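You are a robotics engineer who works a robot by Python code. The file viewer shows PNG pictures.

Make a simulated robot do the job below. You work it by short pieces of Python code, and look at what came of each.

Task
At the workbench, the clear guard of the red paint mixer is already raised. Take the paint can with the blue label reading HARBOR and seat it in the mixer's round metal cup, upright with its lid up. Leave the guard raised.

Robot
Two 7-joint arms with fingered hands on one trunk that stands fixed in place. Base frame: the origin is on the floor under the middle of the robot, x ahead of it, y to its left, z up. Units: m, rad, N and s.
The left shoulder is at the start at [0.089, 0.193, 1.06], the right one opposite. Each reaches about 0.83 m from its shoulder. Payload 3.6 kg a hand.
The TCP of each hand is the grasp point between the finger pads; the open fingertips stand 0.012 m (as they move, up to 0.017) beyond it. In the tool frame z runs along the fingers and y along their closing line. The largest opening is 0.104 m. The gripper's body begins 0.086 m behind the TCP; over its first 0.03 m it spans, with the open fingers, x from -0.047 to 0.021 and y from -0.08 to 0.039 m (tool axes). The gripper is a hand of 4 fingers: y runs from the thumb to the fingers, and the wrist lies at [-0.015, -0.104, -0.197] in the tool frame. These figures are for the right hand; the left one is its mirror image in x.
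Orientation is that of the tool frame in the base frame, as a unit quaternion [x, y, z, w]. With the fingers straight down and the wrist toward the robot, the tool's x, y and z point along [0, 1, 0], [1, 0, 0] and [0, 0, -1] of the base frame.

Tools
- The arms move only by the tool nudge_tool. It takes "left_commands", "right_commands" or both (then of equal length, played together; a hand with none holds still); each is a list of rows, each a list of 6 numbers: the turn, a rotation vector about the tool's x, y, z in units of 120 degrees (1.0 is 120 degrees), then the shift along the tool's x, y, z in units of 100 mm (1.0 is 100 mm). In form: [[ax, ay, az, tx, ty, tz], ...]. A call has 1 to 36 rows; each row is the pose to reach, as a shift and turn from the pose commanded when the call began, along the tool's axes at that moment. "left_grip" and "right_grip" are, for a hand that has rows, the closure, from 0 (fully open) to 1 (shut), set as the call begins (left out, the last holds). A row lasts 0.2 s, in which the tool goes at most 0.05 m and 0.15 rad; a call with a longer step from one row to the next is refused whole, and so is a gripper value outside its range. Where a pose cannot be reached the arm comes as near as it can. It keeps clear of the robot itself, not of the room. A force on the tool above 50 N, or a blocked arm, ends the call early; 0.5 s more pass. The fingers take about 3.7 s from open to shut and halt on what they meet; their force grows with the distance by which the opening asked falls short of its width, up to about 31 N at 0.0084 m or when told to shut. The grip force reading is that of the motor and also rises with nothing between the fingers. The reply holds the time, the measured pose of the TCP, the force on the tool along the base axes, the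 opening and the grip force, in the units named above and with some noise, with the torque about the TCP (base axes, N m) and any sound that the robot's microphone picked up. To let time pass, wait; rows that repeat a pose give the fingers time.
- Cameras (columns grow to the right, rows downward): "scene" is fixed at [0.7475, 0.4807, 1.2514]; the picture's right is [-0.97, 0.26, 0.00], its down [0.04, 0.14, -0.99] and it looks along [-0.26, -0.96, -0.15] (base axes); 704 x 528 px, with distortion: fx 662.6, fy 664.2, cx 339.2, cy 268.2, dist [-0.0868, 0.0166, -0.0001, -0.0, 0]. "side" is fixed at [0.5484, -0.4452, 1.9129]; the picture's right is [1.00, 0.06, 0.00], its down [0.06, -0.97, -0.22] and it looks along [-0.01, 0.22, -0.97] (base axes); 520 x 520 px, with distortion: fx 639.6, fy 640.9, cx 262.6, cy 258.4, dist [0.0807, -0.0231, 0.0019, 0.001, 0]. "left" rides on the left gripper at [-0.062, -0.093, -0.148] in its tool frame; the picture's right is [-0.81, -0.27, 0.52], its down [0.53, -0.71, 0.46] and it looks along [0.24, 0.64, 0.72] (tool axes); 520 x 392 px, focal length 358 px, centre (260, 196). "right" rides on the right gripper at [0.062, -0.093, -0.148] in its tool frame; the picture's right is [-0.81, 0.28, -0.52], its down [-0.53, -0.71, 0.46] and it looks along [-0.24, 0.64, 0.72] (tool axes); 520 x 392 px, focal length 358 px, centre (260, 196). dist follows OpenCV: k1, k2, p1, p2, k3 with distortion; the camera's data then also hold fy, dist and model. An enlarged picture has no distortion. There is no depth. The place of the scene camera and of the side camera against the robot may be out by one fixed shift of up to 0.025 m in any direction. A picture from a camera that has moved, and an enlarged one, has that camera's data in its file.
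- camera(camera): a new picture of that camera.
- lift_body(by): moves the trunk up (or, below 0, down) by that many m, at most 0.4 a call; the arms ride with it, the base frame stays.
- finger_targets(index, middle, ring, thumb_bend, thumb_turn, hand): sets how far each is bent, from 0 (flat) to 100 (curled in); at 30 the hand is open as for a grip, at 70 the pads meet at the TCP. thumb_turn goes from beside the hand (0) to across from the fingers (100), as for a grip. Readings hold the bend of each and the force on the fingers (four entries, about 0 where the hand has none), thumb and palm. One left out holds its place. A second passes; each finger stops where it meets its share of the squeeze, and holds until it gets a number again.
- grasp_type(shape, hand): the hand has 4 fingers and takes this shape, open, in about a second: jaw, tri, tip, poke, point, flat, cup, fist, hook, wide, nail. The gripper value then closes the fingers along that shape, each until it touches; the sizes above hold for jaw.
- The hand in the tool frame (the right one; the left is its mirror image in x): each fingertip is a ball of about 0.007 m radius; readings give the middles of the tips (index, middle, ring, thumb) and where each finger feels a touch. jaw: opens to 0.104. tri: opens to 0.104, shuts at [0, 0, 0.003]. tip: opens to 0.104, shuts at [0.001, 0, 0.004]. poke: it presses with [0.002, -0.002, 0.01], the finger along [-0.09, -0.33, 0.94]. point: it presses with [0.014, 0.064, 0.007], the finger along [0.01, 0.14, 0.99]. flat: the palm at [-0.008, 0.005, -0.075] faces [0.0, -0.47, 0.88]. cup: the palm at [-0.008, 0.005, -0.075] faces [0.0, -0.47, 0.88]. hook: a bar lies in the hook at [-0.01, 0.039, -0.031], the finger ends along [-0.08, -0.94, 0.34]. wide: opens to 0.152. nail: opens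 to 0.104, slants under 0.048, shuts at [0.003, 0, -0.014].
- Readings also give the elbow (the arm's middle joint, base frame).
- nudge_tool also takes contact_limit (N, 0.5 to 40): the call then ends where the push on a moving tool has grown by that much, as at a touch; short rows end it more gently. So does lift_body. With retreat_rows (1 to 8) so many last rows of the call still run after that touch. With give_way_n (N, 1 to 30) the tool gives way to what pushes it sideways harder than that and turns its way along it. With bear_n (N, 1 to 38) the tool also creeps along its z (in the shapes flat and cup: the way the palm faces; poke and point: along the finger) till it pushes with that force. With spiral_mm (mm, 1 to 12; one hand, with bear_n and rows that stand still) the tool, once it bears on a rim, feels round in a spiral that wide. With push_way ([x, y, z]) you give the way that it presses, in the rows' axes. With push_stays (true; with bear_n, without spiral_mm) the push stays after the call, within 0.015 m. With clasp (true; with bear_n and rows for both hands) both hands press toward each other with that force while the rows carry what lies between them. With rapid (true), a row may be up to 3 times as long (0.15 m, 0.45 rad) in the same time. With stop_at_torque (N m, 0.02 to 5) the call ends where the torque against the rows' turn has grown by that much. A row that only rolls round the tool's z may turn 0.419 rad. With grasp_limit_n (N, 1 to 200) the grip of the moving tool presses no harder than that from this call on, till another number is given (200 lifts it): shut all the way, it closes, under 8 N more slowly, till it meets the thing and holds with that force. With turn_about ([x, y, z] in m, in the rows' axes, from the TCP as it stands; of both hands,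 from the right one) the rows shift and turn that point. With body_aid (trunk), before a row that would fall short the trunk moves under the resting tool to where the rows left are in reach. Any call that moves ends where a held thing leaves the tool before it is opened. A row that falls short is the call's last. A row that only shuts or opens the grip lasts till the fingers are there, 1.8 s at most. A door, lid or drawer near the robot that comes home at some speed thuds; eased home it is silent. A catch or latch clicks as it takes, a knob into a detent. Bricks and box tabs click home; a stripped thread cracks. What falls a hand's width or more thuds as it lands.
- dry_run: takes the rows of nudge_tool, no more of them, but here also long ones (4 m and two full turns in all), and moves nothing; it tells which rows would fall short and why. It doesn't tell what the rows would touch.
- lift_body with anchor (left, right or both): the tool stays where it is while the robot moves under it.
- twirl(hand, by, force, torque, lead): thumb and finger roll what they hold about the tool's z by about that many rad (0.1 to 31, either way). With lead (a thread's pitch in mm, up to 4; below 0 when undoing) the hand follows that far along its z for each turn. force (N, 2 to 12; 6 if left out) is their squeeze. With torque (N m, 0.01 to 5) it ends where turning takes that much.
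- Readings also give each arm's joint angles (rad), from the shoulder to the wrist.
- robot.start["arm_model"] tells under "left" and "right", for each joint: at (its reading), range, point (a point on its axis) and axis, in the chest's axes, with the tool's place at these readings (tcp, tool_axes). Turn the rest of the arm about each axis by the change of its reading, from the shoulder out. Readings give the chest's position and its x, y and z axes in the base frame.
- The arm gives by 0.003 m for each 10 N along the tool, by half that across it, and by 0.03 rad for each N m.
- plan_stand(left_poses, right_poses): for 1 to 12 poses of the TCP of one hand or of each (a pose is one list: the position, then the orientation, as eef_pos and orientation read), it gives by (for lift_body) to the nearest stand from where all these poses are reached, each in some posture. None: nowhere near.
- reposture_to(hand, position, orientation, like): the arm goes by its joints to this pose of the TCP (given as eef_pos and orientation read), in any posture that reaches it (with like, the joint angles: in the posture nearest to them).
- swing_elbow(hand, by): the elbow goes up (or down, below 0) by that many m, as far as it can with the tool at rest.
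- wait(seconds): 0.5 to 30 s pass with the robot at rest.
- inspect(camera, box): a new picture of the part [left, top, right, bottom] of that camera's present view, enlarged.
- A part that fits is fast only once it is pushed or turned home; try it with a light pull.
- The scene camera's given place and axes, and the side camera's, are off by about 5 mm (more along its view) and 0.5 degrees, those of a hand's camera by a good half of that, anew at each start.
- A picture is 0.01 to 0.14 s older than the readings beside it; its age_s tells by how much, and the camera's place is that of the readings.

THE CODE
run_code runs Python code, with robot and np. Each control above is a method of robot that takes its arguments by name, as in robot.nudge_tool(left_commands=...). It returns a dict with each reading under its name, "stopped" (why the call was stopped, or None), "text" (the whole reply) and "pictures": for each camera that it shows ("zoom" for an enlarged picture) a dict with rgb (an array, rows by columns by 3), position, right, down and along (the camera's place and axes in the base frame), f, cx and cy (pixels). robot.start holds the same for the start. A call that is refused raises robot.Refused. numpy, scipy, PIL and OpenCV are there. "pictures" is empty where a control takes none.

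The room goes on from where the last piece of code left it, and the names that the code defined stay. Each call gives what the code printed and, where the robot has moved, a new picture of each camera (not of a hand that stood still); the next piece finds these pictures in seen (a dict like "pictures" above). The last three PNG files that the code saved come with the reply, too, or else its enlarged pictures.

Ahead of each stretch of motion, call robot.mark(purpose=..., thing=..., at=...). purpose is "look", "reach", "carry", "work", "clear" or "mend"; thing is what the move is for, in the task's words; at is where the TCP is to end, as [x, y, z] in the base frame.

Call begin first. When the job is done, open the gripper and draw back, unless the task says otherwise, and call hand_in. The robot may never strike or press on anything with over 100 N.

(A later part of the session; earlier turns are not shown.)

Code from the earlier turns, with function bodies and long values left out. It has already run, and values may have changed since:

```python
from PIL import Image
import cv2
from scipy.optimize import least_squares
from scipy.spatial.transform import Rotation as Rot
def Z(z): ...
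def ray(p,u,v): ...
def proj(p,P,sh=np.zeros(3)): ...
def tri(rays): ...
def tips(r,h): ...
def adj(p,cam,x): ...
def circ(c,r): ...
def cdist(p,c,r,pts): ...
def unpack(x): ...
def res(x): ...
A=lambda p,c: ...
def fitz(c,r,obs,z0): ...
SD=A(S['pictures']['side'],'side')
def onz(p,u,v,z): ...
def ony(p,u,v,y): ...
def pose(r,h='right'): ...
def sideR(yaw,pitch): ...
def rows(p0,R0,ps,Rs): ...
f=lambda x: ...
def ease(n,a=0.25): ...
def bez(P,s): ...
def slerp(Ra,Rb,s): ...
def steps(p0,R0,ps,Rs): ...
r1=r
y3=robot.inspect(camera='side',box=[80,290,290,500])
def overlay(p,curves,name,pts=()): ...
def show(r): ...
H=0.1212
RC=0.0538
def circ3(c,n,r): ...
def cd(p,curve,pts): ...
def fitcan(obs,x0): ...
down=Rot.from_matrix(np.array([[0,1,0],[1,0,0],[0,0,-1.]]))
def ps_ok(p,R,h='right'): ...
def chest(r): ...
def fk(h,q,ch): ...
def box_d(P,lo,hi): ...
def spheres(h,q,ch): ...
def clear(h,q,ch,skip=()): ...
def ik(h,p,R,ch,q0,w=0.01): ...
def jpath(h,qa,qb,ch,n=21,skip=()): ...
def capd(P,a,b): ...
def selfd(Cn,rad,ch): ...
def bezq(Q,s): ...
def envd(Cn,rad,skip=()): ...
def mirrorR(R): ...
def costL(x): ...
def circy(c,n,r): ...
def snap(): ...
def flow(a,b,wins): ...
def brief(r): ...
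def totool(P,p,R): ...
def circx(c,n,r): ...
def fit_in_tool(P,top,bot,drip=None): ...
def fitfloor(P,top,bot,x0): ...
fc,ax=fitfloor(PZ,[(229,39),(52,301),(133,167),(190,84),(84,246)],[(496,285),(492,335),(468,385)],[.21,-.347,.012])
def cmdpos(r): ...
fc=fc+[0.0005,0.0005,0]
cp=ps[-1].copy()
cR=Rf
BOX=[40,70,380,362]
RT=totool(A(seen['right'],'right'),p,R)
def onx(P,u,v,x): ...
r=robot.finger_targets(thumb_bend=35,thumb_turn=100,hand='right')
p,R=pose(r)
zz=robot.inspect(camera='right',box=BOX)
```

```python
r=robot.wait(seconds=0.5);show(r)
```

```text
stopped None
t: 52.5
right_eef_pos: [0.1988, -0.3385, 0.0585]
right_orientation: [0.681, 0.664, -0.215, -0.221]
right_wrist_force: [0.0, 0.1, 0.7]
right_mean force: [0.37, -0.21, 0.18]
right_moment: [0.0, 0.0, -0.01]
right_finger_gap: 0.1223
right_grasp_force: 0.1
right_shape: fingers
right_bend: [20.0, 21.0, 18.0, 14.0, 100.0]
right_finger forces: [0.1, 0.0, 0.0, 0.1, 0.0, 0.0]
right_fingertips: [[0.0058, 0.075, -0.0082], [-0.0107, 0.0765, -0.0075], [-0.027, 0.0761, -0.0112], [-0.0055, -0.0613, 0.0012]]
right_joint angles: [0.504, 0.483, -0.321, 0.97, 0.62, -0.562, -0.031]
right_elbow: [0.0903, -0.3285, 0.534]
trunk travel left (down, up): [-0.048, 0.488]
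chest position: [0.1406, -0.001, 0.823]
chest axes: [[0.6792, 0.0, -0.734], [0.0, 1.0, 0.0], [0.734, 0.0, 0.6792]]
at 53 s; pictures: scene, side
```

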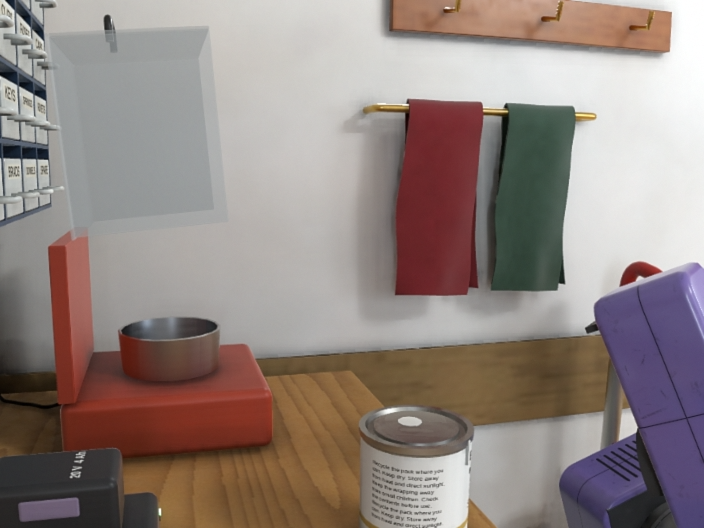

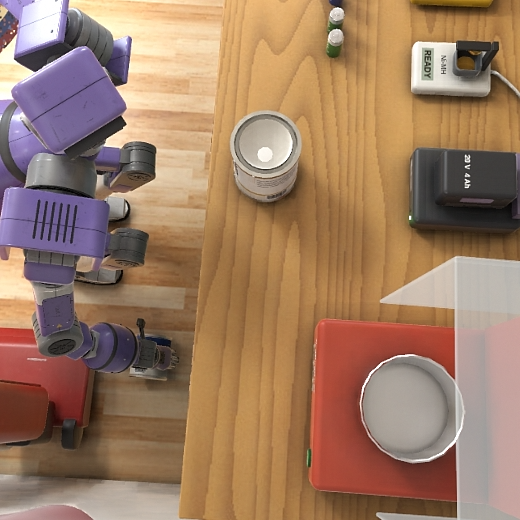

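```python
r=robot.finger_targets(middle=100,ring=100,thumb_bend=100,hand='right');show(r)
r=robot.wait(seconds=1.0);show(r)
i0=snap()
```

```text
stopped None
t: 53.8
right_eef_pos: [0.1982, -0.3378, 0.0609]
right_orientation: [0.676, 0.667, -0.217, -0.226]
right_wrist_force: [-3.5, 2.1, 11.0]
right_mean force: [-1.65, -0.42, 5.31]
right_moment: [0.07, -0.02, 0.13]
right_finger_gap: 0.1137
right_grasp_force: 25.0
right_shape: fingers
right_bend: [20.0, 27.0, 28.0, 0.0, 99.0]
right_finger forces: [0.1, 9.5, 10.4, 0.0, 30.3, 0.0]
right_fingertips: [[0.0058, 0.075, -0.0082], [-0.0136, 0.0655, 0.001], [-0.0326, 0.0629, -0.0024], [-0.0007, -0.0534, 0.0021]]
right_touch: [-, [-0.0126, 0.0606, 0.0018], [-0.0317, 0.0591, -0.0004], [-0.0007, -0.0432, -0.0145]]
right_joint angles: [0.499, 0.492, -0.328, 0.981, 0.639, -0.572, -0.045]
right_elbow: [0.0922, -0.3337, 0.5337]
trunk travel left (down, up): [-0.048, 0.488]
chest position: [0.1404, -0.0007, 0.8231]
chest axes: [[0.6794, -0.0003, -0.7338], [0.0, 1.0, -0.0003], [0.7338, 0.0002, 0.6794]]
stopped None
t: 54.8
right_eef_pos: [0.1996, -0.3356, 0.0596]
right_orientation: [0.681, 0.664, -0.215, -0.22]
right_wrist_force: [-2.2, 7.5, 10.5]
right_mean force: [-3.05, 7.02, 11.96]
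right_moment: [-0.08, -0.05, -0.01]
right_finger_gap: 0.1131
right_grasp_force: 25.7
right_shape: fingers
right_bend: [20.0, 27.0, 27.0, 0.0, 100.0]
right_finger forces: [0.0, 9.1, 11.6, 0.0, 31.2, 0.0]
right_fingertips: [[0.0058, 0.075, -0.0082], [-0.0136, 0.0655, 0.001], [-0.0368, 0.0631, -0.0024], [-0.0064, -0.0515, 0.0021]]
right_touch: [-, [-0.0129, 0.06, 0.0024], [-0.0362, 0.0585, 0.0002], [-0.0054, -0.0431, -0.0159]]
right_joint angles: [0.492, 0.483, -0.318, 0.993, 0.606, -0.572, -0.016]
right_elbow: [0.0904, -0.3291, 0.5347]
trunk travel left (down, up): [-0.048, 0.488]
chest position: [0.1403, -0.0006, 0.8231]
chest axes: [[0.6794, -0.0003, -0.7338], [0.0, 1.0, -0.0005], [0.7338, 0.0003, 0.6794]]
at 55 s; pictures: scene, right, side, 202_zoom.png
```

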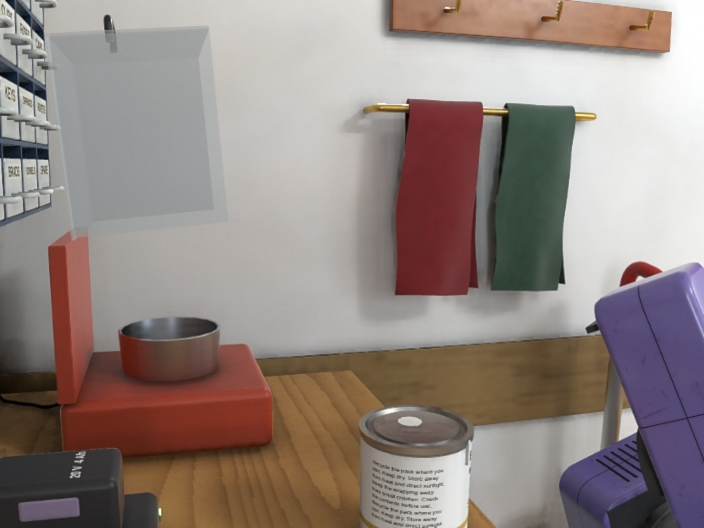

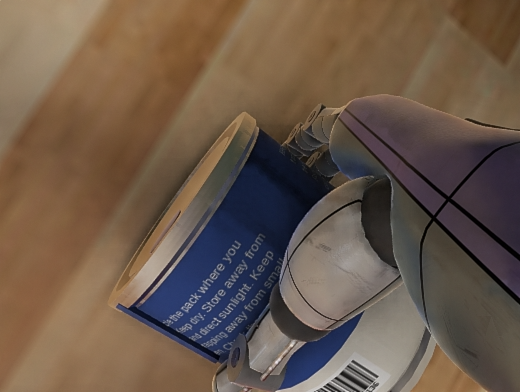

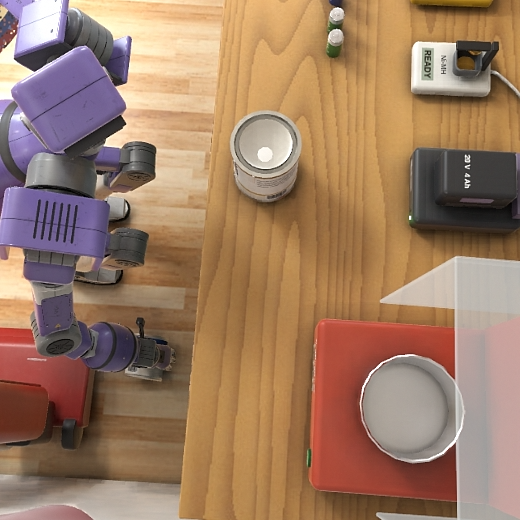

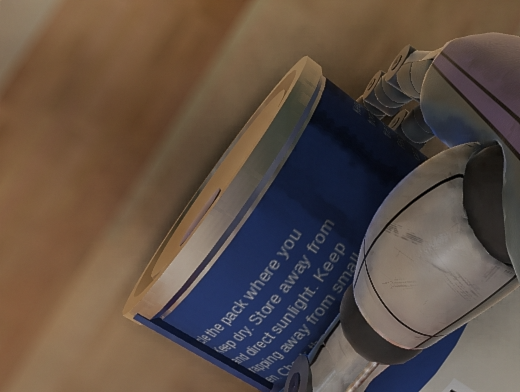

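```python
r=robot.grasp_type(shape='wide',hand='right');show(r)
p,R=pose(r);print('cmd',cmdpos(r))
zz=robot.inspect(camera='right',box=[60,80,400,372]);Image.fromarray(np.array(Z(zz)['rgb']).astype('uint8')).save('o1.png')
# the wide-open hand seen from above earlier, with candidate can outlines
p1,R1=pose(r1);Y3=A(Z(y3),'side');q=dict(Y3);k=2.4
q['rgb']=cv2.resize(np.array(Y3['rgb']).astype('uint8')[60:460,60:400],None,fx=k,fy=k,interpolation=cv2.INTER_CUBIC);q['f']*=k;q['cx']=(q['cx']-60)*k;q['cy']=(q['cy']-60)*k
overlay(q,[p1+R1.apply(circx([.006,.023,-.005],[1,0,0],.053))],'o2.png',tips(r1,'right'))
```

```text
stopped None
t: 55.7
right_eef_pos: [0.1982, -0.3392, 0.0593]
right_orientation: [0.681, 0.664, -0.215, -0.22]
right_wrist_force: [-0.2, -0.3, -1.2]
right_moment: [0.0, 0.03, 0.03]
right_finger_gap: 0.1271
right_grasp_force: 0.1
right_shape: wide
right_bend: [16.0, 24.0, 24.0, 18.0, 100.0]
right_finger forces: [0.0, 0.0, 0.0, 0.0, 0.0, 0.0]
right_fingertips: [[0.0061, 0.0798, -0.0122], [-0.0129, 0.0712, -0.0029], [-0.0376, 0.067, -0.0047], [-0.0076, -0.0578, 0.0001]]
right_joint angles: [0.504, 0.483, -0.321, 0.972, 0.618, -0.562, -0.031]
right_elbow: [0.0941, -0.3289, 0.5338]
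trunk travel left (down, up): [-0.048, 0.488]
chest position: [0.1406, -0.001, 0.823]
chest axes: [[0.6792, 0.0, -0.734], [0.0, 1.0, 0.0], [0.734, 0.0, 0.6792]]
cmd [ 0.1997 -0.3376  0.0587]
at 56 s; pictures: scene, right, side, o1.png, o2.png
```

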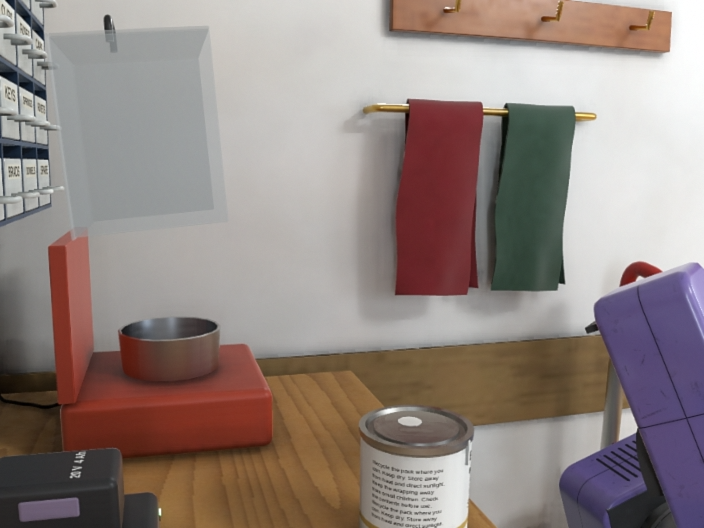

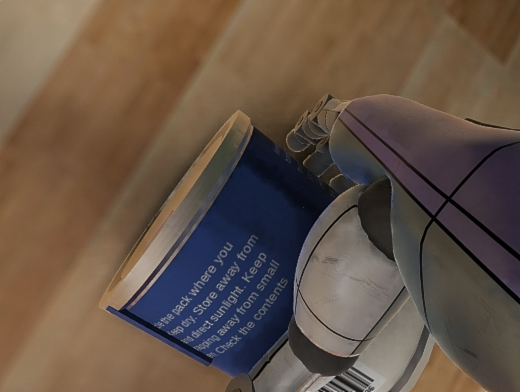

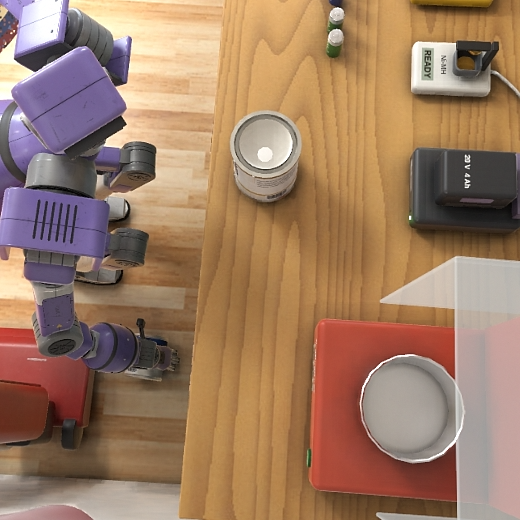

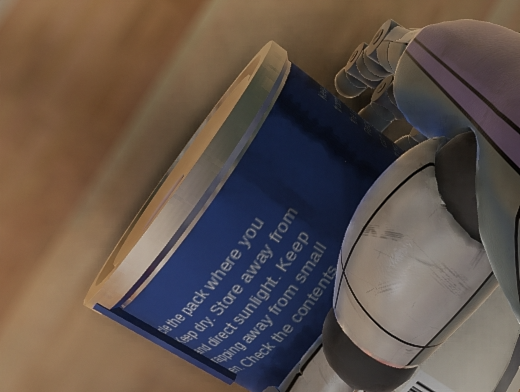

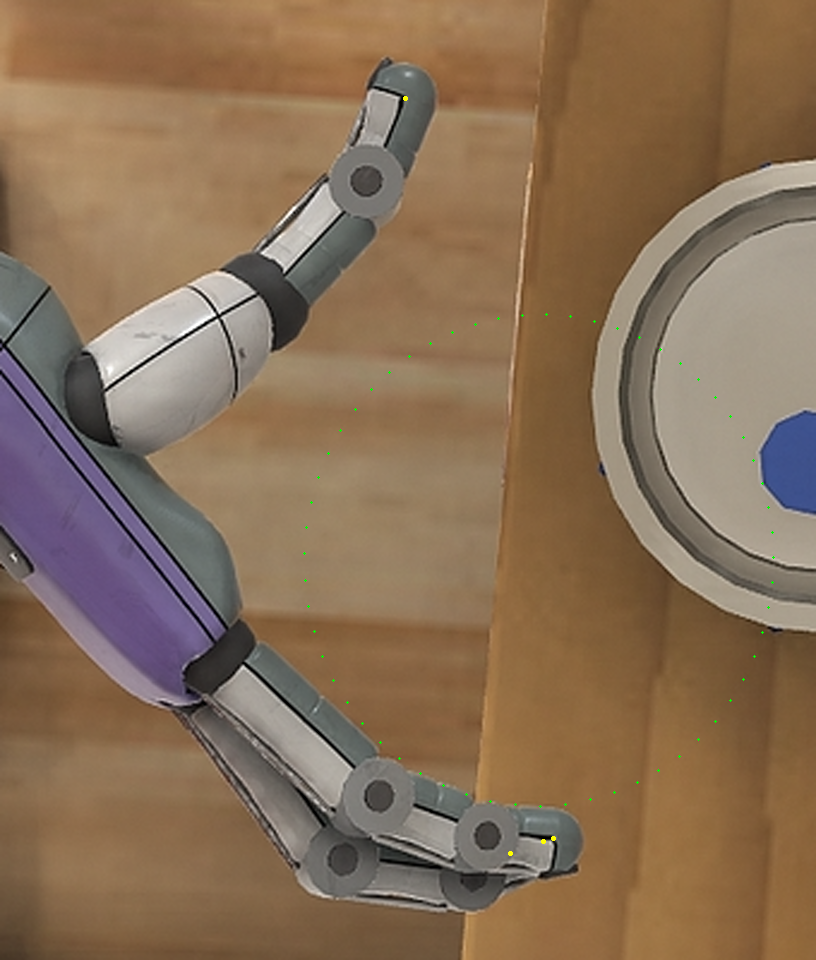

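```python
zz=robot.inspect(camera='right',box=[60,80,460,392]);PZ=A(Z(zz),'right')
sd=robot.inspect(camera='side',box=[108,315,196,403])
print(zz['text'])
```

```text
1.26 times; it has an f, cx and cy of its own
at 56 s; pictures: 208_zoom.png, 209_zoom.png
```

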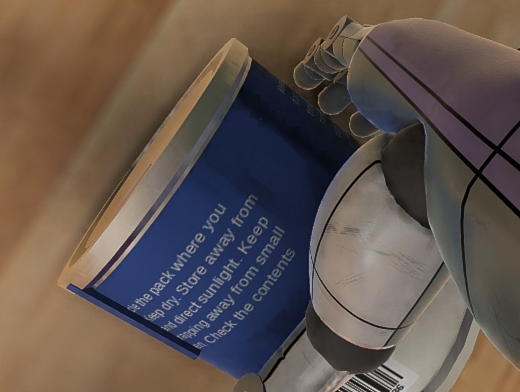

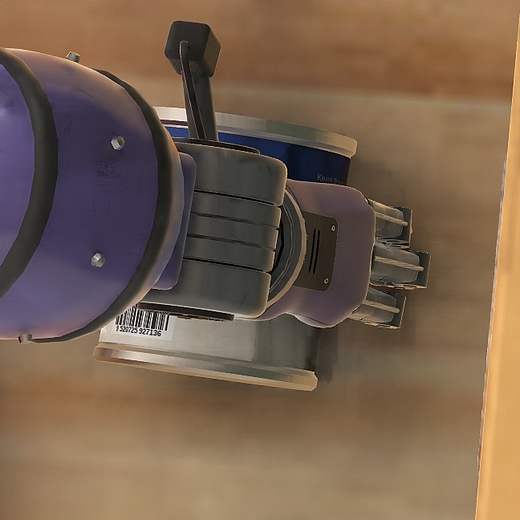

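```python
SDz=A(Z(sd),'side')
a_,b_,c_=onz(SDz,93,358,.054),onz(SDz,316,390,.054),onz(SDz,357,139,.054)
print(a_,b_,c_,'centre',(a_+c_)/2,'yaw',np.degrees(np.arctan2((b_-a_)[1],(b_-a_)[0])),np.degrees(np.arctan2(-(c_-b_)[0],(c_-b_)[1])))
def fitfloor(P,top,bot,x0):
    def f(x):
        n=np.array([x[2],1,0]);n/=np.linalg.norm(n);c=np.r_[x[:2],.054]
        return np.r_[cd(P,circy(c+n*H/2,n,RC),top),cd(P,circy(c-n*H/2,n,RC),bot),(x[2]-x0[2])/.005]
    s=least_squares(f,x0,x_scale=.01);n=np.array([s.x[2],1,0]);n/=np.linalg.norm(n);print(s.x,f(s.x).round(1));return np.r_[s.x[:2],.054],n
fc,ax=fitfloor(PZ,[(233,38),(57,285),(132,164),(185,88),(90,226)],[(475,330),(463,372)],[.2,-.347,.085])
cv=[circy(fc+ax*H/2,ax,RC),circy(fc-ax*H/2,ax,RC)]
overlay(PZ,cv,'o1.png');print(R.inv().apply(fc-p))
```

```text
[ 0.1434 -0.4015  0.054 ] [ 0.2528 -0.4098  0.054 ] [ 0.2609 -0.2879  0.054 ] centre [ 0.2022 -0.3447  0.054 ] yaw -4.348761830789739 -3.8100915413614556
[ 0.199  -0.3476  0.0771] [ 1.9  1.7 -1.5  1.8 -2.7 -4.9 -0.3 -1.6]
[-0.0084  0.004   0.0037]
at 56 s; pictures: o1.png
```

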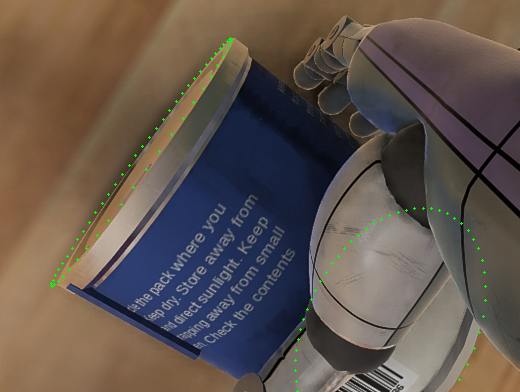

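```python
fc=np.array([0.1992,-0.3472,0.054])
Rf=Rot.from_euler('z',-4.2,degrees=True)*down*Rot.from_euler('x',46,degrees=True)
ct=np.array([-0.006,0.021,-0.003]);gf=fc-Rf.apply(ct)
N=6;s=ease(N,.35);Rs=slerp(cR,Rf,s);c_now=cR.inv().apply(fc-cp)
ps=[fc-Ri.apply(c_now+(ct-c_now)*si) for Ri,si in zip(Rs,s)]
d=robot.dry_run(right_commands=rows(cp,cR,ps,Rs));print(d['text'])
if 'every row' in d['text']:
    r=robot.nudge_tool(right_commands=rows(cp,cR,ps,Rs),right_grip=0.0);cp=ps[-1].copy();cR=Rf;show(r)
    p,R=pose(r);print('can in tool',R.inv().apply(fc-p))
    if r['stopped'] is None and np.linalg.norm(p-gf)<0.0025 and max(r['right_finger forces'])<1.5:
        r=robot.nudge_tool(right_commands=[[0]*6]*12,right_grip=1.0);show(r)
        i0=snap()
```

```text
every row is in reach
right fingertips at the last pose, as now bent (base frame): [[0.25, -0.339, 0.017], [0.246, -0.357, 0.016], [0.244, -0.375, 0.019], [0.136, -0.344, 0.13]]
stopped None
t: 57.5
right_eef_pos: [0.1833, -0.3398, 0.0667]
right_orientation: [0.676, 0.624, -0.268, -0.286]
right_wrist_force: [0.4, 1.2, 0.8]
right_moment: [-0.02, 0.02, 0.03]
right_finger_gap: 0.1514
right_grasp_force: 0.1
right_shape: wide
right_bend: [14.0, 16.0, 13.0, 0.0, 100.0]
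right_finger forces: [0.5, 0.0, 0.0, 0.0, 0.1, 0.0]
right_fingertips: [[0.0062, 0.083, -0.0141], [-0.0109, 0.0821, -0.0128], [-0.0271, 0.0847, -0.0172], [-0.0005, -0.0832, -0.0159]]
right_touch: [[0.0082, 0.0668, -0.0335], -, -, -]
right_joint angles: [0.567, 0.485, -0.337, 0.923, 0.642, -0.757, 0.0]
right_elbow: [0.1131, -0.3287, 0.5281]
right joints allow a turn about the tool's z of: [1.222, -0.524]
trunk travel left (down, up): [-0.048, 0.488]
chest position: [0.1405, -0.001, 0.823]
chest axes: [[0.6792, 0.0, -0.7339], [0.0, 1.0, 0.0], [0.7339, 0.0, 0.6792]]
can in tool [-0.0061  0.0206 -0.003 ]
stopped None
t: 61.9
right_eef_pos: [0.187, -0.3391, 0.0696]
right_orientation: [0.678, 0.627, -0.261, -0.28]
right_wrist_force: [5.0, 0.5, 3.0]
right_mean force: [2.9, -0.15, 2.01]
right_moment: [0.05, -0.37, 0.02]
right_finger_gap: 0.1009
right_grasp_force: 31.4
right_shape: wide
right_bend: [26.0, 29.0, 29.0, 32.0, 97.0]
right_finger forces: [25.0, 6.8, 2.5, 0.0, 32.2, 0.1]
right_fingertips: [[0.006, 0.0629, 0.001], [-0.0108, 0.0615, 0.0036], [-0.0273, 0.0608, -0.0015], [0.0014, -0.0521, 0.0039]]
right_touch: [[0.0065, 0.0519, -0.0106], [-0.0109, 0.0564, 0.0039], [-0.0277, 0.0557, 0.0007], [0.0007, -0.0457, -0.0031]]
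right_joint angles: [0.56, 0.489, -0.333, 0.941, 0.642, -0.749, 0.002]
right_elbow: [0.1074, -0.3303, 0.5303]
right joints allow a turn about the tool's z of: [1.222, -0.524]
trunk travel left (down, up): [-0.048, 0.488]
chest position: [0.1405, -0.0009, 0.823]
chest axes: [[0.6793, -0.0001, -0.7339], [0.0, 1.0, -0.0001], [0.7339, 0.0001, 0.6793]]
at 62 s; pictures: scene, right, side, 213_zoom.png
```

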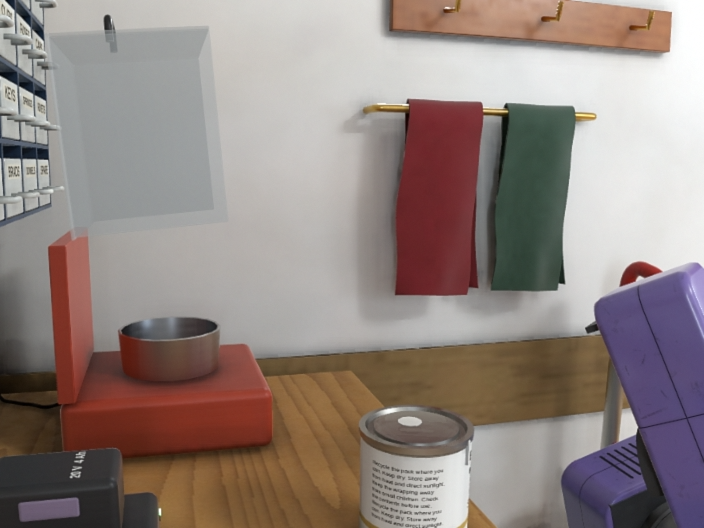

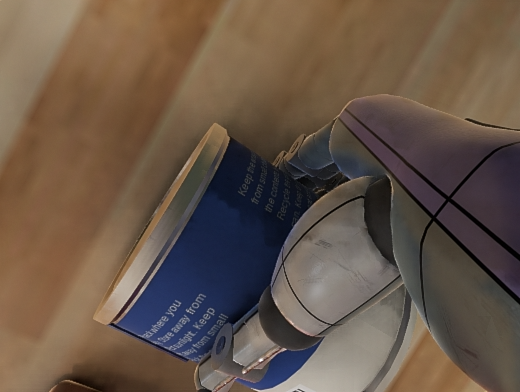

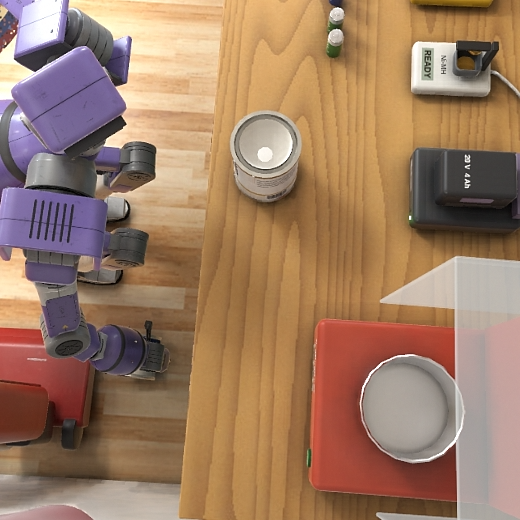

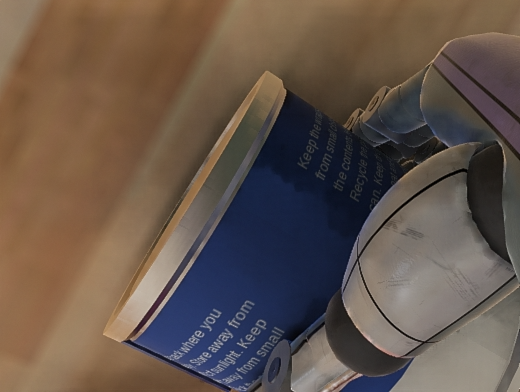

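```python
r=robot.nudge_tool(right_commands=[[0]*6]*2,right_grip=0.0);show(r)
p,R=pose(r);print('cmd',cmdpos(r),cp)
zz=robot.inspect(camera='right',box=[60,80,460,392]);PZ=A(Z(zz),'right')
sd=robot.inspect(camera='side',box=[98,315,186,403])
```

```text
stopped None
t: 64.5
right_eef_pos: [0.1888, -0.3395, 0.0676]
right_orientation: [0.678, 0.629, -0.258, -0.279]
right_wrist_force: [0.1, 0.5, 0.3]
right_mean force: [0.44, 0.04, 0.15]
right_moment: [-0.01, 0.0, -0.01]
right_finger_gap: 0.1514
right_grasp_force: 0.0
right_shape: wide
right_bend: [14.0, 16.0, 13.0, 0.0, 100.0]
right_finger forces: [0.1, 0.0, 0.0, 0.0, 0.0, 0.0]
right_fingertips: [[0.0061, 0.0822, -0.0141], [-0.0123, 0.0835, -0.0136], [-0.0273, 0.0839, -0.0171], [0.0005, -0.0837, -0.0152]]
right_joint angles: [0.555, 0.49, -0.33, 0.948, 0.646, -0.742, 0.0]
right_elbow: [0.1049, -0.3316, 0.5331]
right joints allow a turn about the tool's z of: [1.396, -0.524]
trunk travel left (down, up): [-0.048, 0.488]
chest position: [0.1406, -0.001, 0.823]
chest axes: [[0.6792, 0.0, -0.734], [0.0, 1.0, 0.0], [0.734, 0.0, 0.6792]]
cmd [ 0.1822 -0.3398  0.0655] [ 0.1829 -0.34    0.067 ]
at 65 s; pictures: scene, right, side, 217_zoom.png, 218_zoom.png
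```

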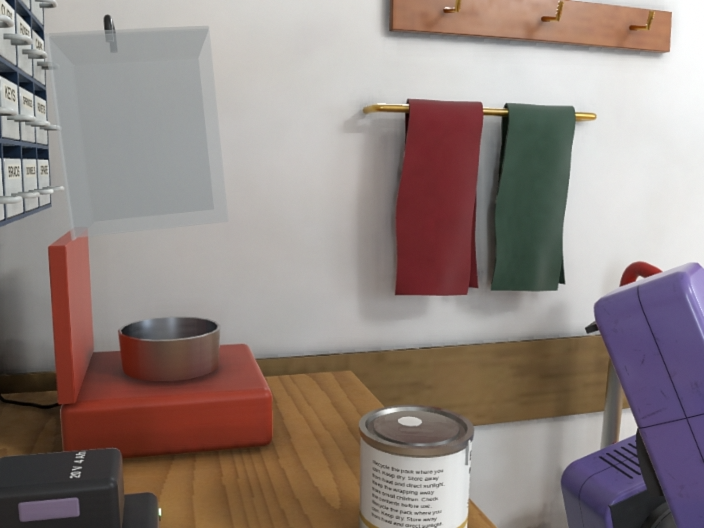

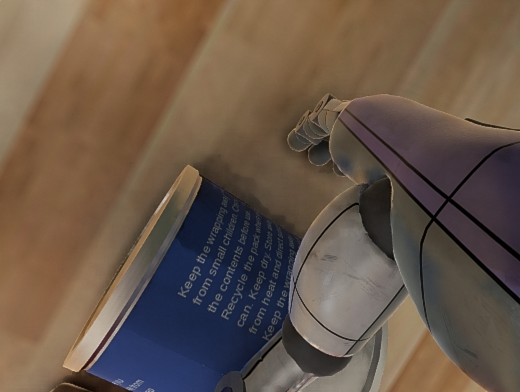

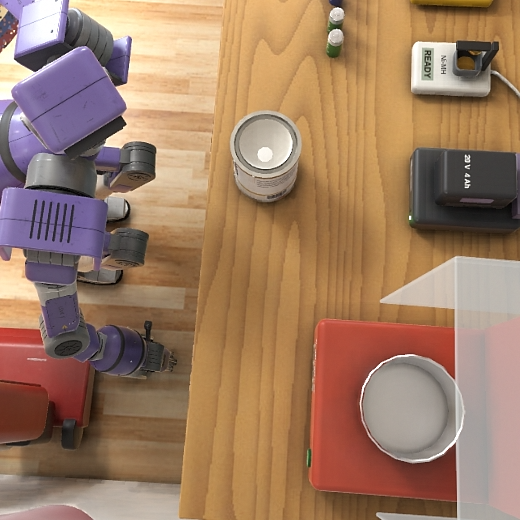

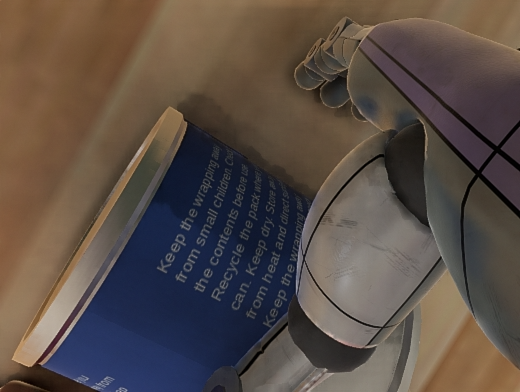

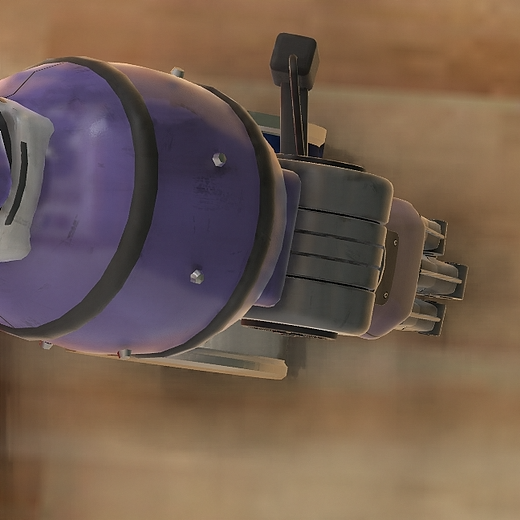

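```python
SDz=A(Z(sd),'side');ZC=0.056
b_,c_,a_=onz(SDz,286,380,ZC),onz(SDz,327,128,ZC),onz(SDz,130,362,ZC+.03)
print(b_,c_,'yaw',np.degrees(np.arctan2(-(c_-b_)[0],(c_-b_)[1])),'centre',(b_+c_)/2-[.0538,-.004,0])
def fitfloor(P,top,bot,x0):
    def f(x):
        n=np.array([x[2],1,0]);n/=np.linalg.norm(n);c=np.r_[x[:2],ZC]
        return np.r_[cd(P,circy(c+n*H/2,n,RC),top),cd(P,circy(c-n*H/2,n,RC),bot),(x[2]-x0[2])/.005]
    s=least_squares(f,x0,x_scale=.01);n=np.array([s.x[2],1,0]);n/=np.linalg.norm(n);print(s.x,f(s.x).round(1));return np.r_[s.x[:2],ZC],n
fc,ax=fitfloor(PZ,[(171,107),(12,359),(90,228),(135,160),(45,303)],[(420,320),(419,360)],[.155,-.345,.07])
cv=[circy(fc+ax*H/2,ax,RC),circy(fc-ax*H/2,ax,RC)]
overlay(PZ,cv,'o1.png');print(R.inv().apply(fc-p))
print('vac base',onz(SD,96,362,0),onz(SD,91,362,.1),onz(SD,100,332,0))
```

```text
[ 0.2098 -0.4077  0.056 ] [ 0.2172 -0.2854  0.056 ] yaw -3.4712961265420743 centre [ 0.1597 -0.3425  0.056 ]
[ 0.156  -0.3451  0.0713] [ 3.  -0.7 -0.9 -1.6 -2.  -3.5 -1.6  0.3]
[-0.0081 -0.0148  0.0309]
vac base [ 0.0436 -0.3663 -0.    ] [ 0.0559 -0.3721  0.1   ] [ 0.0443 -0.2779  0.    ]
at 65 s; pictures: o1.png
```

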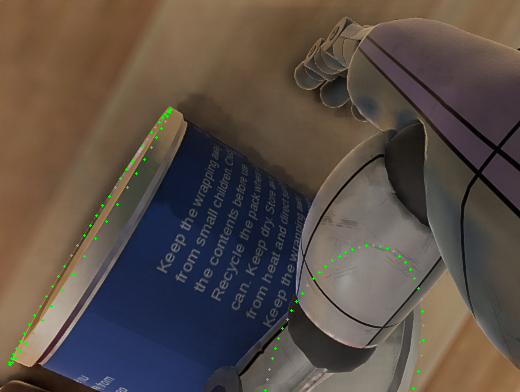

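```python
fc=np.array([0.1565,-0.3448,ZC])
Rbase=Rot.from_euler('z',-3.9,degrees=True)*down
Rf=Rbase*Rot.from_euler('x',43,degrees=True)*Rot.from_euler('z',-7,degrees=True)
ct=np.array([-0.012,0.016,-0.008]);gf=fc-Rf.apply(ct)
print('axis in tool',Rf.inv().apply(ax))
N=7;s=ease(N,.35);Rs=slerp(cR,Rf,s);c_now=cR.inv().apply(fc-cp)
ps=[fc-Ri.apply(c_now+(ct-c_now)*si) for Ri,si in zip(Rs,s)]
d=robot.dry_run(right_commands=rows(cp,cR,ps,Rs));print(d['text'])
zmin=np.array(d['right fingertips at the last pose, as now bent (base frame)'])[:,2].min();print(zmin)
if 'every row' in d['text'] and zmin>=0.011:
    r=robot.nudge_tool(right_commands=rows(cp,cR,ps,Rs));cp=ps[-1].copy();cR=Rf;show(r)
    p,R=pose(r);print('can in tool',R.inv().apply(fc-p))
    if r['stopped'] is None and max(r['right_finger forces'])<1.5:
        r=robot.finger_targets(thumb_bend=44,thumb_turn=100,hand='right');show(r)
    zz=robot.inspect(camera='right',box=BOX);overlay(A(Z(zz),'right'),[circy(fc+ax*H/2,ax,RC),circy(fc-ax*H/2,ax,RC)],'o1.png')
```

```text
axis in tool [ 0.9923  0.1241 -0.0021]
every row is in reach
right fingertips at the last pose, as now bent (base frame): [[0.208, -0.322, 0.017], [0.209, -0.339, 0.014], [0.212, -0.356, 0.015], [0.088, -0.34, 0.129]]
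0.014
stopped None
t: 66.2
right_eef_pos: [0.1385, -0.3329, 0.0615]
right_orientation: [0.64, 0.674, -0.235, -0.283]
right_wrist_force: [-0.7, 0.6, -0.3]
right_moment: [0.01, -0.02, 0.01]
right_finger_gap: 0.1514
right_grasp_force: 0.1
right_shape: wide
right_bend: [14.0, 16.0, 13.0, 0.0, 100.0]
right_finger forces: [0.0, 0.0, 0.1, 0.0, 0.0, 0.0]
right_fingertips: [[0.0061, 0.0822, -0.0141], [-0.0123, 0.0835, -0.0136], [-0.0273, 0.0839, -0.0171], [0.0005, -0.0837, -0.0152]]
right_joint angles: [0.461, 0.504, -0.349, 0.937, 0.805, -0.616, -0.218]
right_elbow: [0.0832, -0.3322, 0.5393]
right joints allow a turn about the tool's z of: [1.571, -0.524]
trunk travel left (down, up): [-0.048, 0.488]
chest position: [0.1406, -0.001, 0.823]
chest axes: [[0.6792, 0.0, -0.734], [0.0, 1.0, 0.0], [0.734, 0.0, 0.6792]]
can in tool [-0.0127  0.0161 -0.0088]
stopped None
t: 67.5
right_eef_pos: [0.1381, -0.3339, 0.0625]
right_orientation: [0.639, 0.673, -0.238, -0.285]
right_wrist_force: [-1.5, -0.3, 5.2]
right_mean force: [-0.9, 0.26, 3.16]
right_moment: [0.06, 0.05, 0.05]
right_finger_gap: 0.1272
right_grasp_force: 3.5
right_shape: fingers
right_bend: [14.0, 16.0, 13.0, 13.0, 100.0]
right_finger forces: [0.0, 0.0, 0.0, 0.1, 5.7, 0.0]
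right_fingertips: [[0.0061, 0.0822, -0.0141], [-0.0123, 0.0835, -0.0136], [-0.0273, 0.0839, -0.0171], [0.0032, -0.0584, 0.0009]]
right_touch: [-, -, -, [-0.0002, -0.0432, -0.0177]]
right_joint angles: [0.459, 0.506, -0.347, 0.942, 0.798, -0.623, -0.211]
right_elbow: [0.0794, -0.335, 0.5381]
trunk travel left (down, up): [-0.048, 0.488]
chest position: [0.1405, -0.0009, 0.823]
chest axes: [[0.6792, -0.0001, -0.7339], [0.0, 1.0, -0.0002], [0.7339, 0.0001, 0.6792]]
at 67 s; pictures: scene, right, side, o1.png
```

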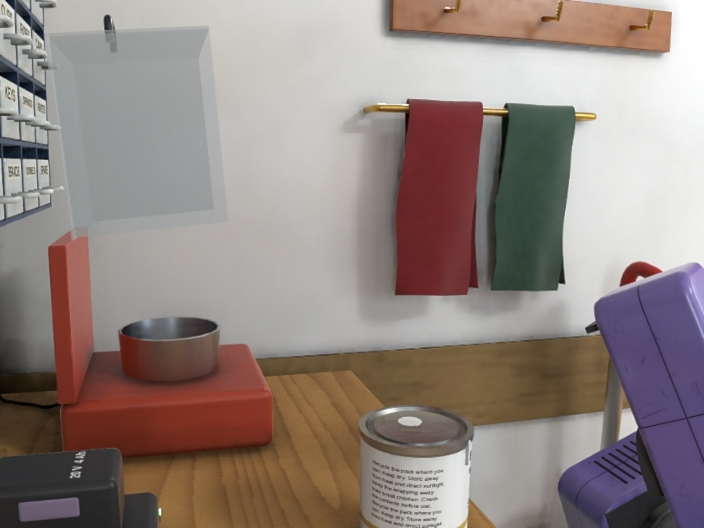

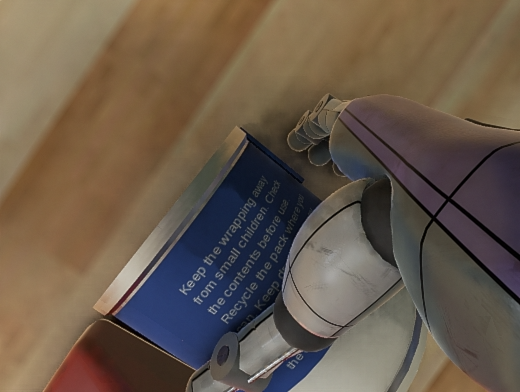

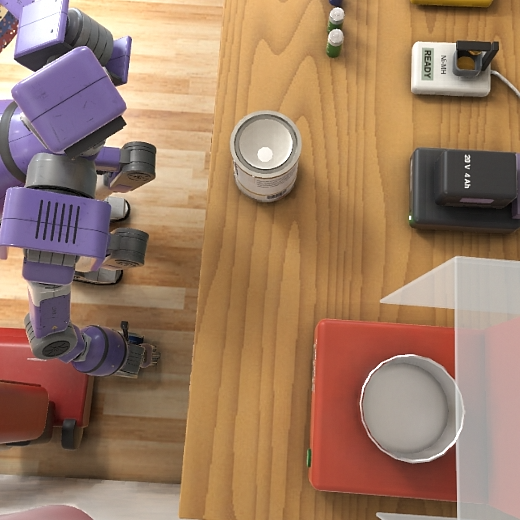

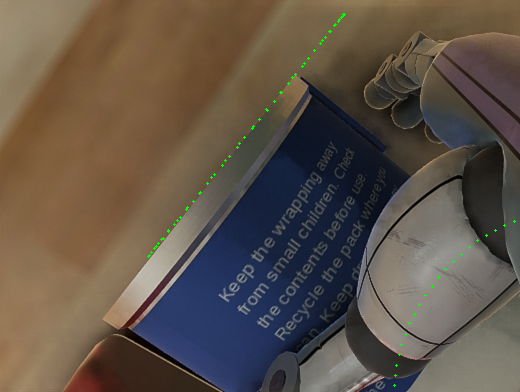

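```python
PZ=A(Z(zz),'right');p,R=pose(r);RF=A(seen['right'],'right')
# the rim is seen edge-on: its two ends fix the centre
def f(x):
    n=np.array([x[2],1,0]);n/=np.linalg.norm(n);c=np.r_[x[:2],x[3]];U=proj(PZ,circy(c+n*H/2,n,RC));d=U@np.array([.62,-.78])
    return np.r_[U[d.argmax()]-[297,73],U[d.argmin()]-[103,320],cd(RF,circy(c-n*H/2,n,RC),[(424,320),(419,360)])*1.3,(x[2]-.068)/.005,(x[3]-ZC)/.001]
s=least_squares(f,[.136,-.345,.068,ZC],x_scale=.01,diff_step=1e-3);print(s.x,f(s.x).round(1))
fc=np.r_[s.x[:2],s.x[3]];c_t=R.inv().apply(fc-p);print('in tool',c_t)
T=np.array(r['right_touch'][3]);a_t=R.inv().apply(ax);v=T-c_t;v-=(v@a_t)*a_t;print('thumb radius',np.linalg.norm(v))
print('vac corner',tri([ray(RF,100,319),ray(SD,92,330)]),onz(RF,100,319,.05),onz(RF,100,319,.08),onz(RF,190,385,.08))
```

```text
[ 0.1298 -0.3431  0.0694  0.0512] [-2.7  3.7 -1.8 -3.5 -4.  -0.9  0.3 -4.8]
in tool [-0.0099  0.0011  0.0135]
thumb radius 0.0548707307604879
vac corner (array([ 0.0105, -0.2772, -0.0459]), [np.float64(0.00884074551901048), np.float64(0.008840745519010563)]) [ 0.0684 -0.2855  0.05  ] [ 0.0853 -0.2855  0.08  ] [ 0.0795 -0.335   0.08  ]
at 67 s; pictures: none, as the robot has not moved
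```

```python
fc=np.array([0.132,-0.3433,0.055])
Rf=Rbase*Rot.from_euler('x',41,degrees=True)*Rot.from_euler('z',-7,degrees=True)
ct=np.array([-0.012,0.016,-0.007]);gf=fc-Rf.apply(ct)
N=7;s=ease(N,.35);Rs=slerp(cR,Rf,s);ps=bez([cp,cp+[0,0,.014],gf+[-.002,0,.006],gf],s)
d=robot.dry_run(right_commands=rows(cp,cR,ps,Rs));print(d['text'])
r=robot.nudge_tool(right_commands=rows(cp,cR,ps,Rs));cp=ps[-1].copy();cR=Rf;show(r)
p,R=pose(r);print('can in tool',R.inv().apply(fc-p))
zz=robot.inspect(camera='right',box=BOX);overlay(A(Z(zz),'right'),[circy(fc+ax*H/2,ax,RC),circy(fc-ax*H/2,ax,RC)],'o1.png')
```

```text
every row is in reach
right fingertips at the last pose, as now bent (base frame): [[0.186, -0.321, 0.018], [0.187, -0.338, 0.016], [0.19, -0.355, 0.016], [0.07, -0.333, 0.099]]
stopped None
t: 69.2
right_eef_pos: [0.1157, -0.3307, 0.0603]
right_orientation: [0.645, 0.679, -0.224, -0.269]
right_wrist_force: [0.5, 0.2, 0.0]
right_moment: [0.02, 0.0, 0.0]
right_finger_gap: 0.1196
right_grasp_force: 0.0
right_shape: fingers
right_bend: [14.0, 16.0, 13.0, 33.0, 100.0]
right_finger forces: [0.0, 0.0, 0.1, 0.1, 0.1, 0.0]
right_fingertips: [[0.0061, 0.0822, -0.0141], [-0.0123, 0.0835, -0.0136], [-0.0273, 0.0839, -0.0171], [0.0005, -0.0506, 0.0024]]
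right_joint angles: [0.386, 0.506, -0.339, 0.97, 0.806, -0.532, -0.227]
right_elbow: [0.0615, -0.3334, 0.547]
right joints allow a turn about the tool's z of: [1.745, -0.524]
trunk travel left (down, up): [-0.048, 0.488]
chest position: [0.1405, -0.001, 0.823]
chest axes: [[0.6792, 0.0, -0.7339], [0.0, 1.0, 0.0], [0.7339, 0.0, 0.6792]]
can in tool [-0.0133  0.0149 -0.0072]
at 69 s; pictures: scene, right, side, o1.png
```

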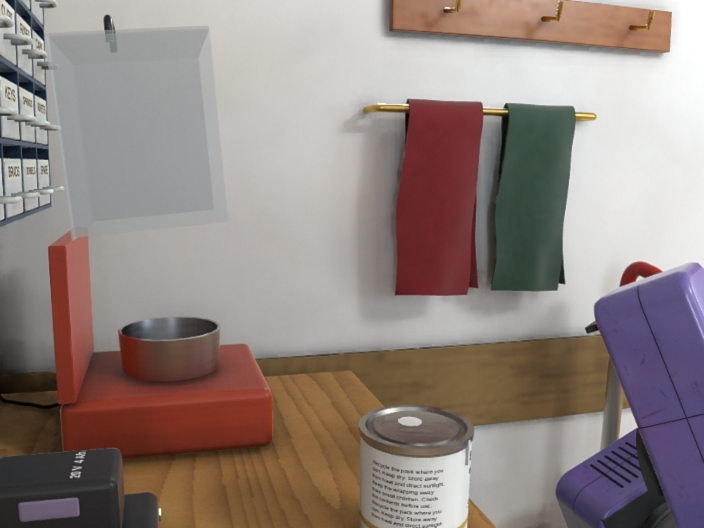

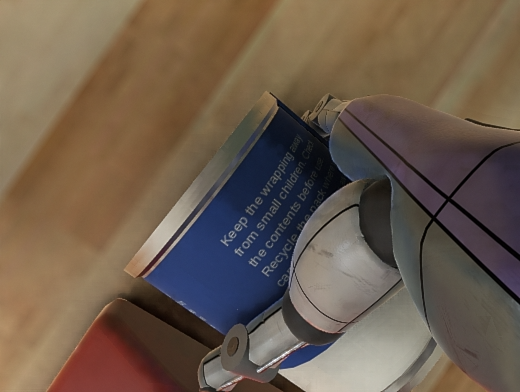

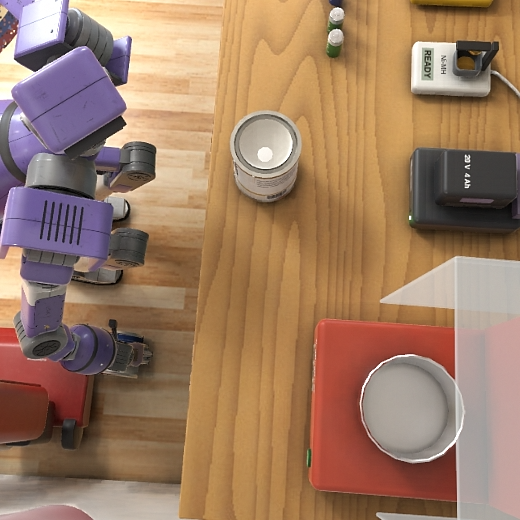

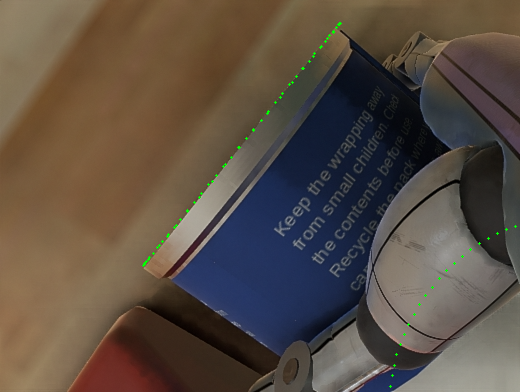

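```python
r=robot.finger_targets(middle=100,ring=100,thumb_bend=72,hand='right');show(r)
r=robot.wait(seconds=0.5);brief(r);print(r['right_fingertips'])
i0=snap()
```

```text
stopped None
t: 70.5
right_eef_pos: [0.1142, -0.3311, 0.0618]
right_orientation: [0.643, 0.68, -0.222, -0.274]
right_wrist_force: [-0.6, 2.4, 7.6]
right_mean force: [-0.49, -0.8, 2.4]
right_moment: [0.0, 0.17, -0.09]
right_finger_gap: 0.118
right_grasp_force: 23.6
right_shape: fingers
right_bend: [14.0, 26.0, 30.0, 0.0, 95.0]
right_finger forces: [0.0, 7.0, 12.9, 0.0, 26.8, 0.0]
right_fingertips: [[0.0061, 0.0822, -0.0141], [-0.015, 0.0662, -0.0031], [-0.0363, 0.0599, -0.004], [0.0073, -0.0492, 0.004]]
right_touch: [-, [-0.0127, 0.0628, -0.0029], [-0.0359, 0.0567, -0.004], [0.0066, -0.0421, -0.0086]]
right_joint angles: [0.384, 0.511, -0.342, 0.97, 0.834, -0.539, -0.244]
right_elbow: [0.0644, -0.3378, 0.5461]
trunk travel left (down, up): [-0.048, 0.488]
chest position: [0.1405, -0.0009, 0.8231]
chest axes: [[0.6792, -0.0001, -0.7339], [0.0, 1.0, -0.0002], [0.7339, 0.0001, 0.6792]]
t 71.0 None pos [0.1134, -0.3298, 0.0626] F [-1.03, 4.59, 7.56] M [-0.15, 0.23, -0.18] gap 0.1172 ff [0.1, 6.7, 14.0, 0.1, 28.8, 0.1] 
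   touch [None, [-0.0128, 0.0622, -0.0038], [-0.0356, 0.0573, -0.0038], [0.0032, -0.0412, -0.0079]] elbow [0.0611, -0.335, 0.5481] q [0.384, 0.506, -0.337, 0.976, 0.806, -0.546, -0.213]
[[0.0061, 0.0822, -0.0141], [-0.0139, 0.0661, -0.0041], [-0.0367, 0.061, -0.0038], [0.0055, -0.0487, 0.0044]]
at 71 s; pictures: scene, side, 231_zoom.png
```

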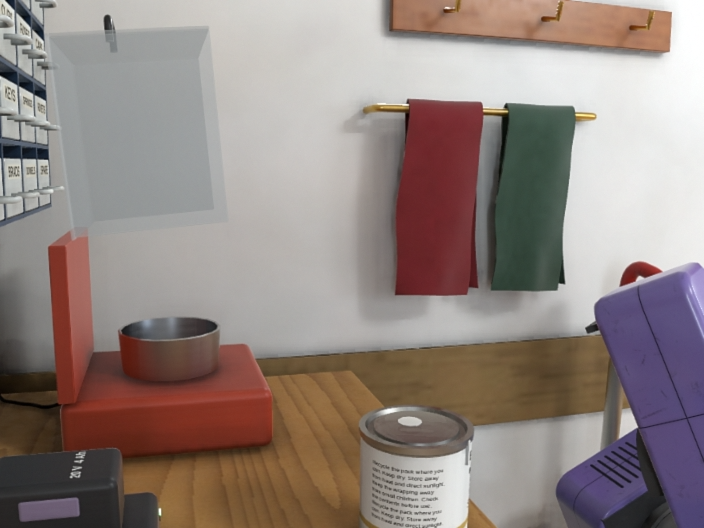

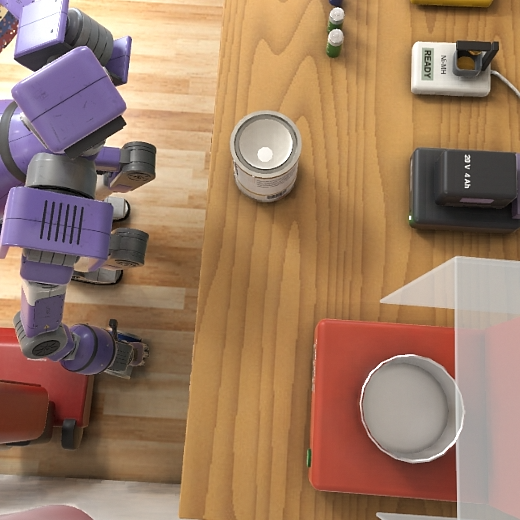

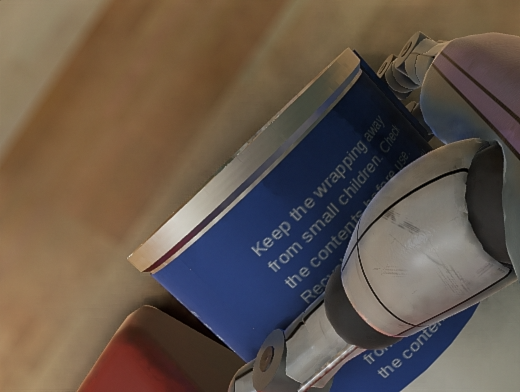

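```python
r=robot.finger_targets(index=100,hand='right');show(r)
i0=snap()
```

```text
stopped None
t: 72.2
right_eef_pos: [0.1128, -0.3299, 0.0622]
right_orientation: [0.647, 0.676, -0.226, -0.272]
right_wrist_force: [-0.6, 1.8, 2.7]
right_mean force: [-0.53, 3.62, 5.35]
right_moment: [-0.03, 0.12, -0.12]
right_finger_gap: 0.1066
right_grasp_force: 28.3
right_shape: fingers
right_bend: [25.0, 27.0, 30.0, 4.0, 97.0]
right_finger forces: [10.1, 4.6, 12.7, 0.0, 29.7, 0.0]
right_fingertips: [[0.0109, 0.0684, -0.0034], [-0.0118, 0.0649, -0.0033], [-0.0347, 0.06, -0.0042], [0.0024, -0.0521, 0.0044]]
right_touch: [[0.0119, 0.0644, -0.0081], [-0.011, 0.0591, -0.003], [-0.0338, 0.0563, -0.0041], [0.0016, -0.0459, -0.0089]]
right_joint angles: [0.386, 0.504, -0.337, 0.967, 0.81, -0.539, -0.22]
right_elbow: [0.0639, -0.3351, 0.5468]
trunk travel left (down, up): [-0.048, 0.488]
chest position: [0.1405, -0.0009, 0.823]
chest axes: [[0.6792, -0.0001, -0.734], [0.0, 1.0, -0.0001], [0.734, 0.0001, 0.6792]]
at 72 s; pictures: scene, right, side, 234_zoom.png
```

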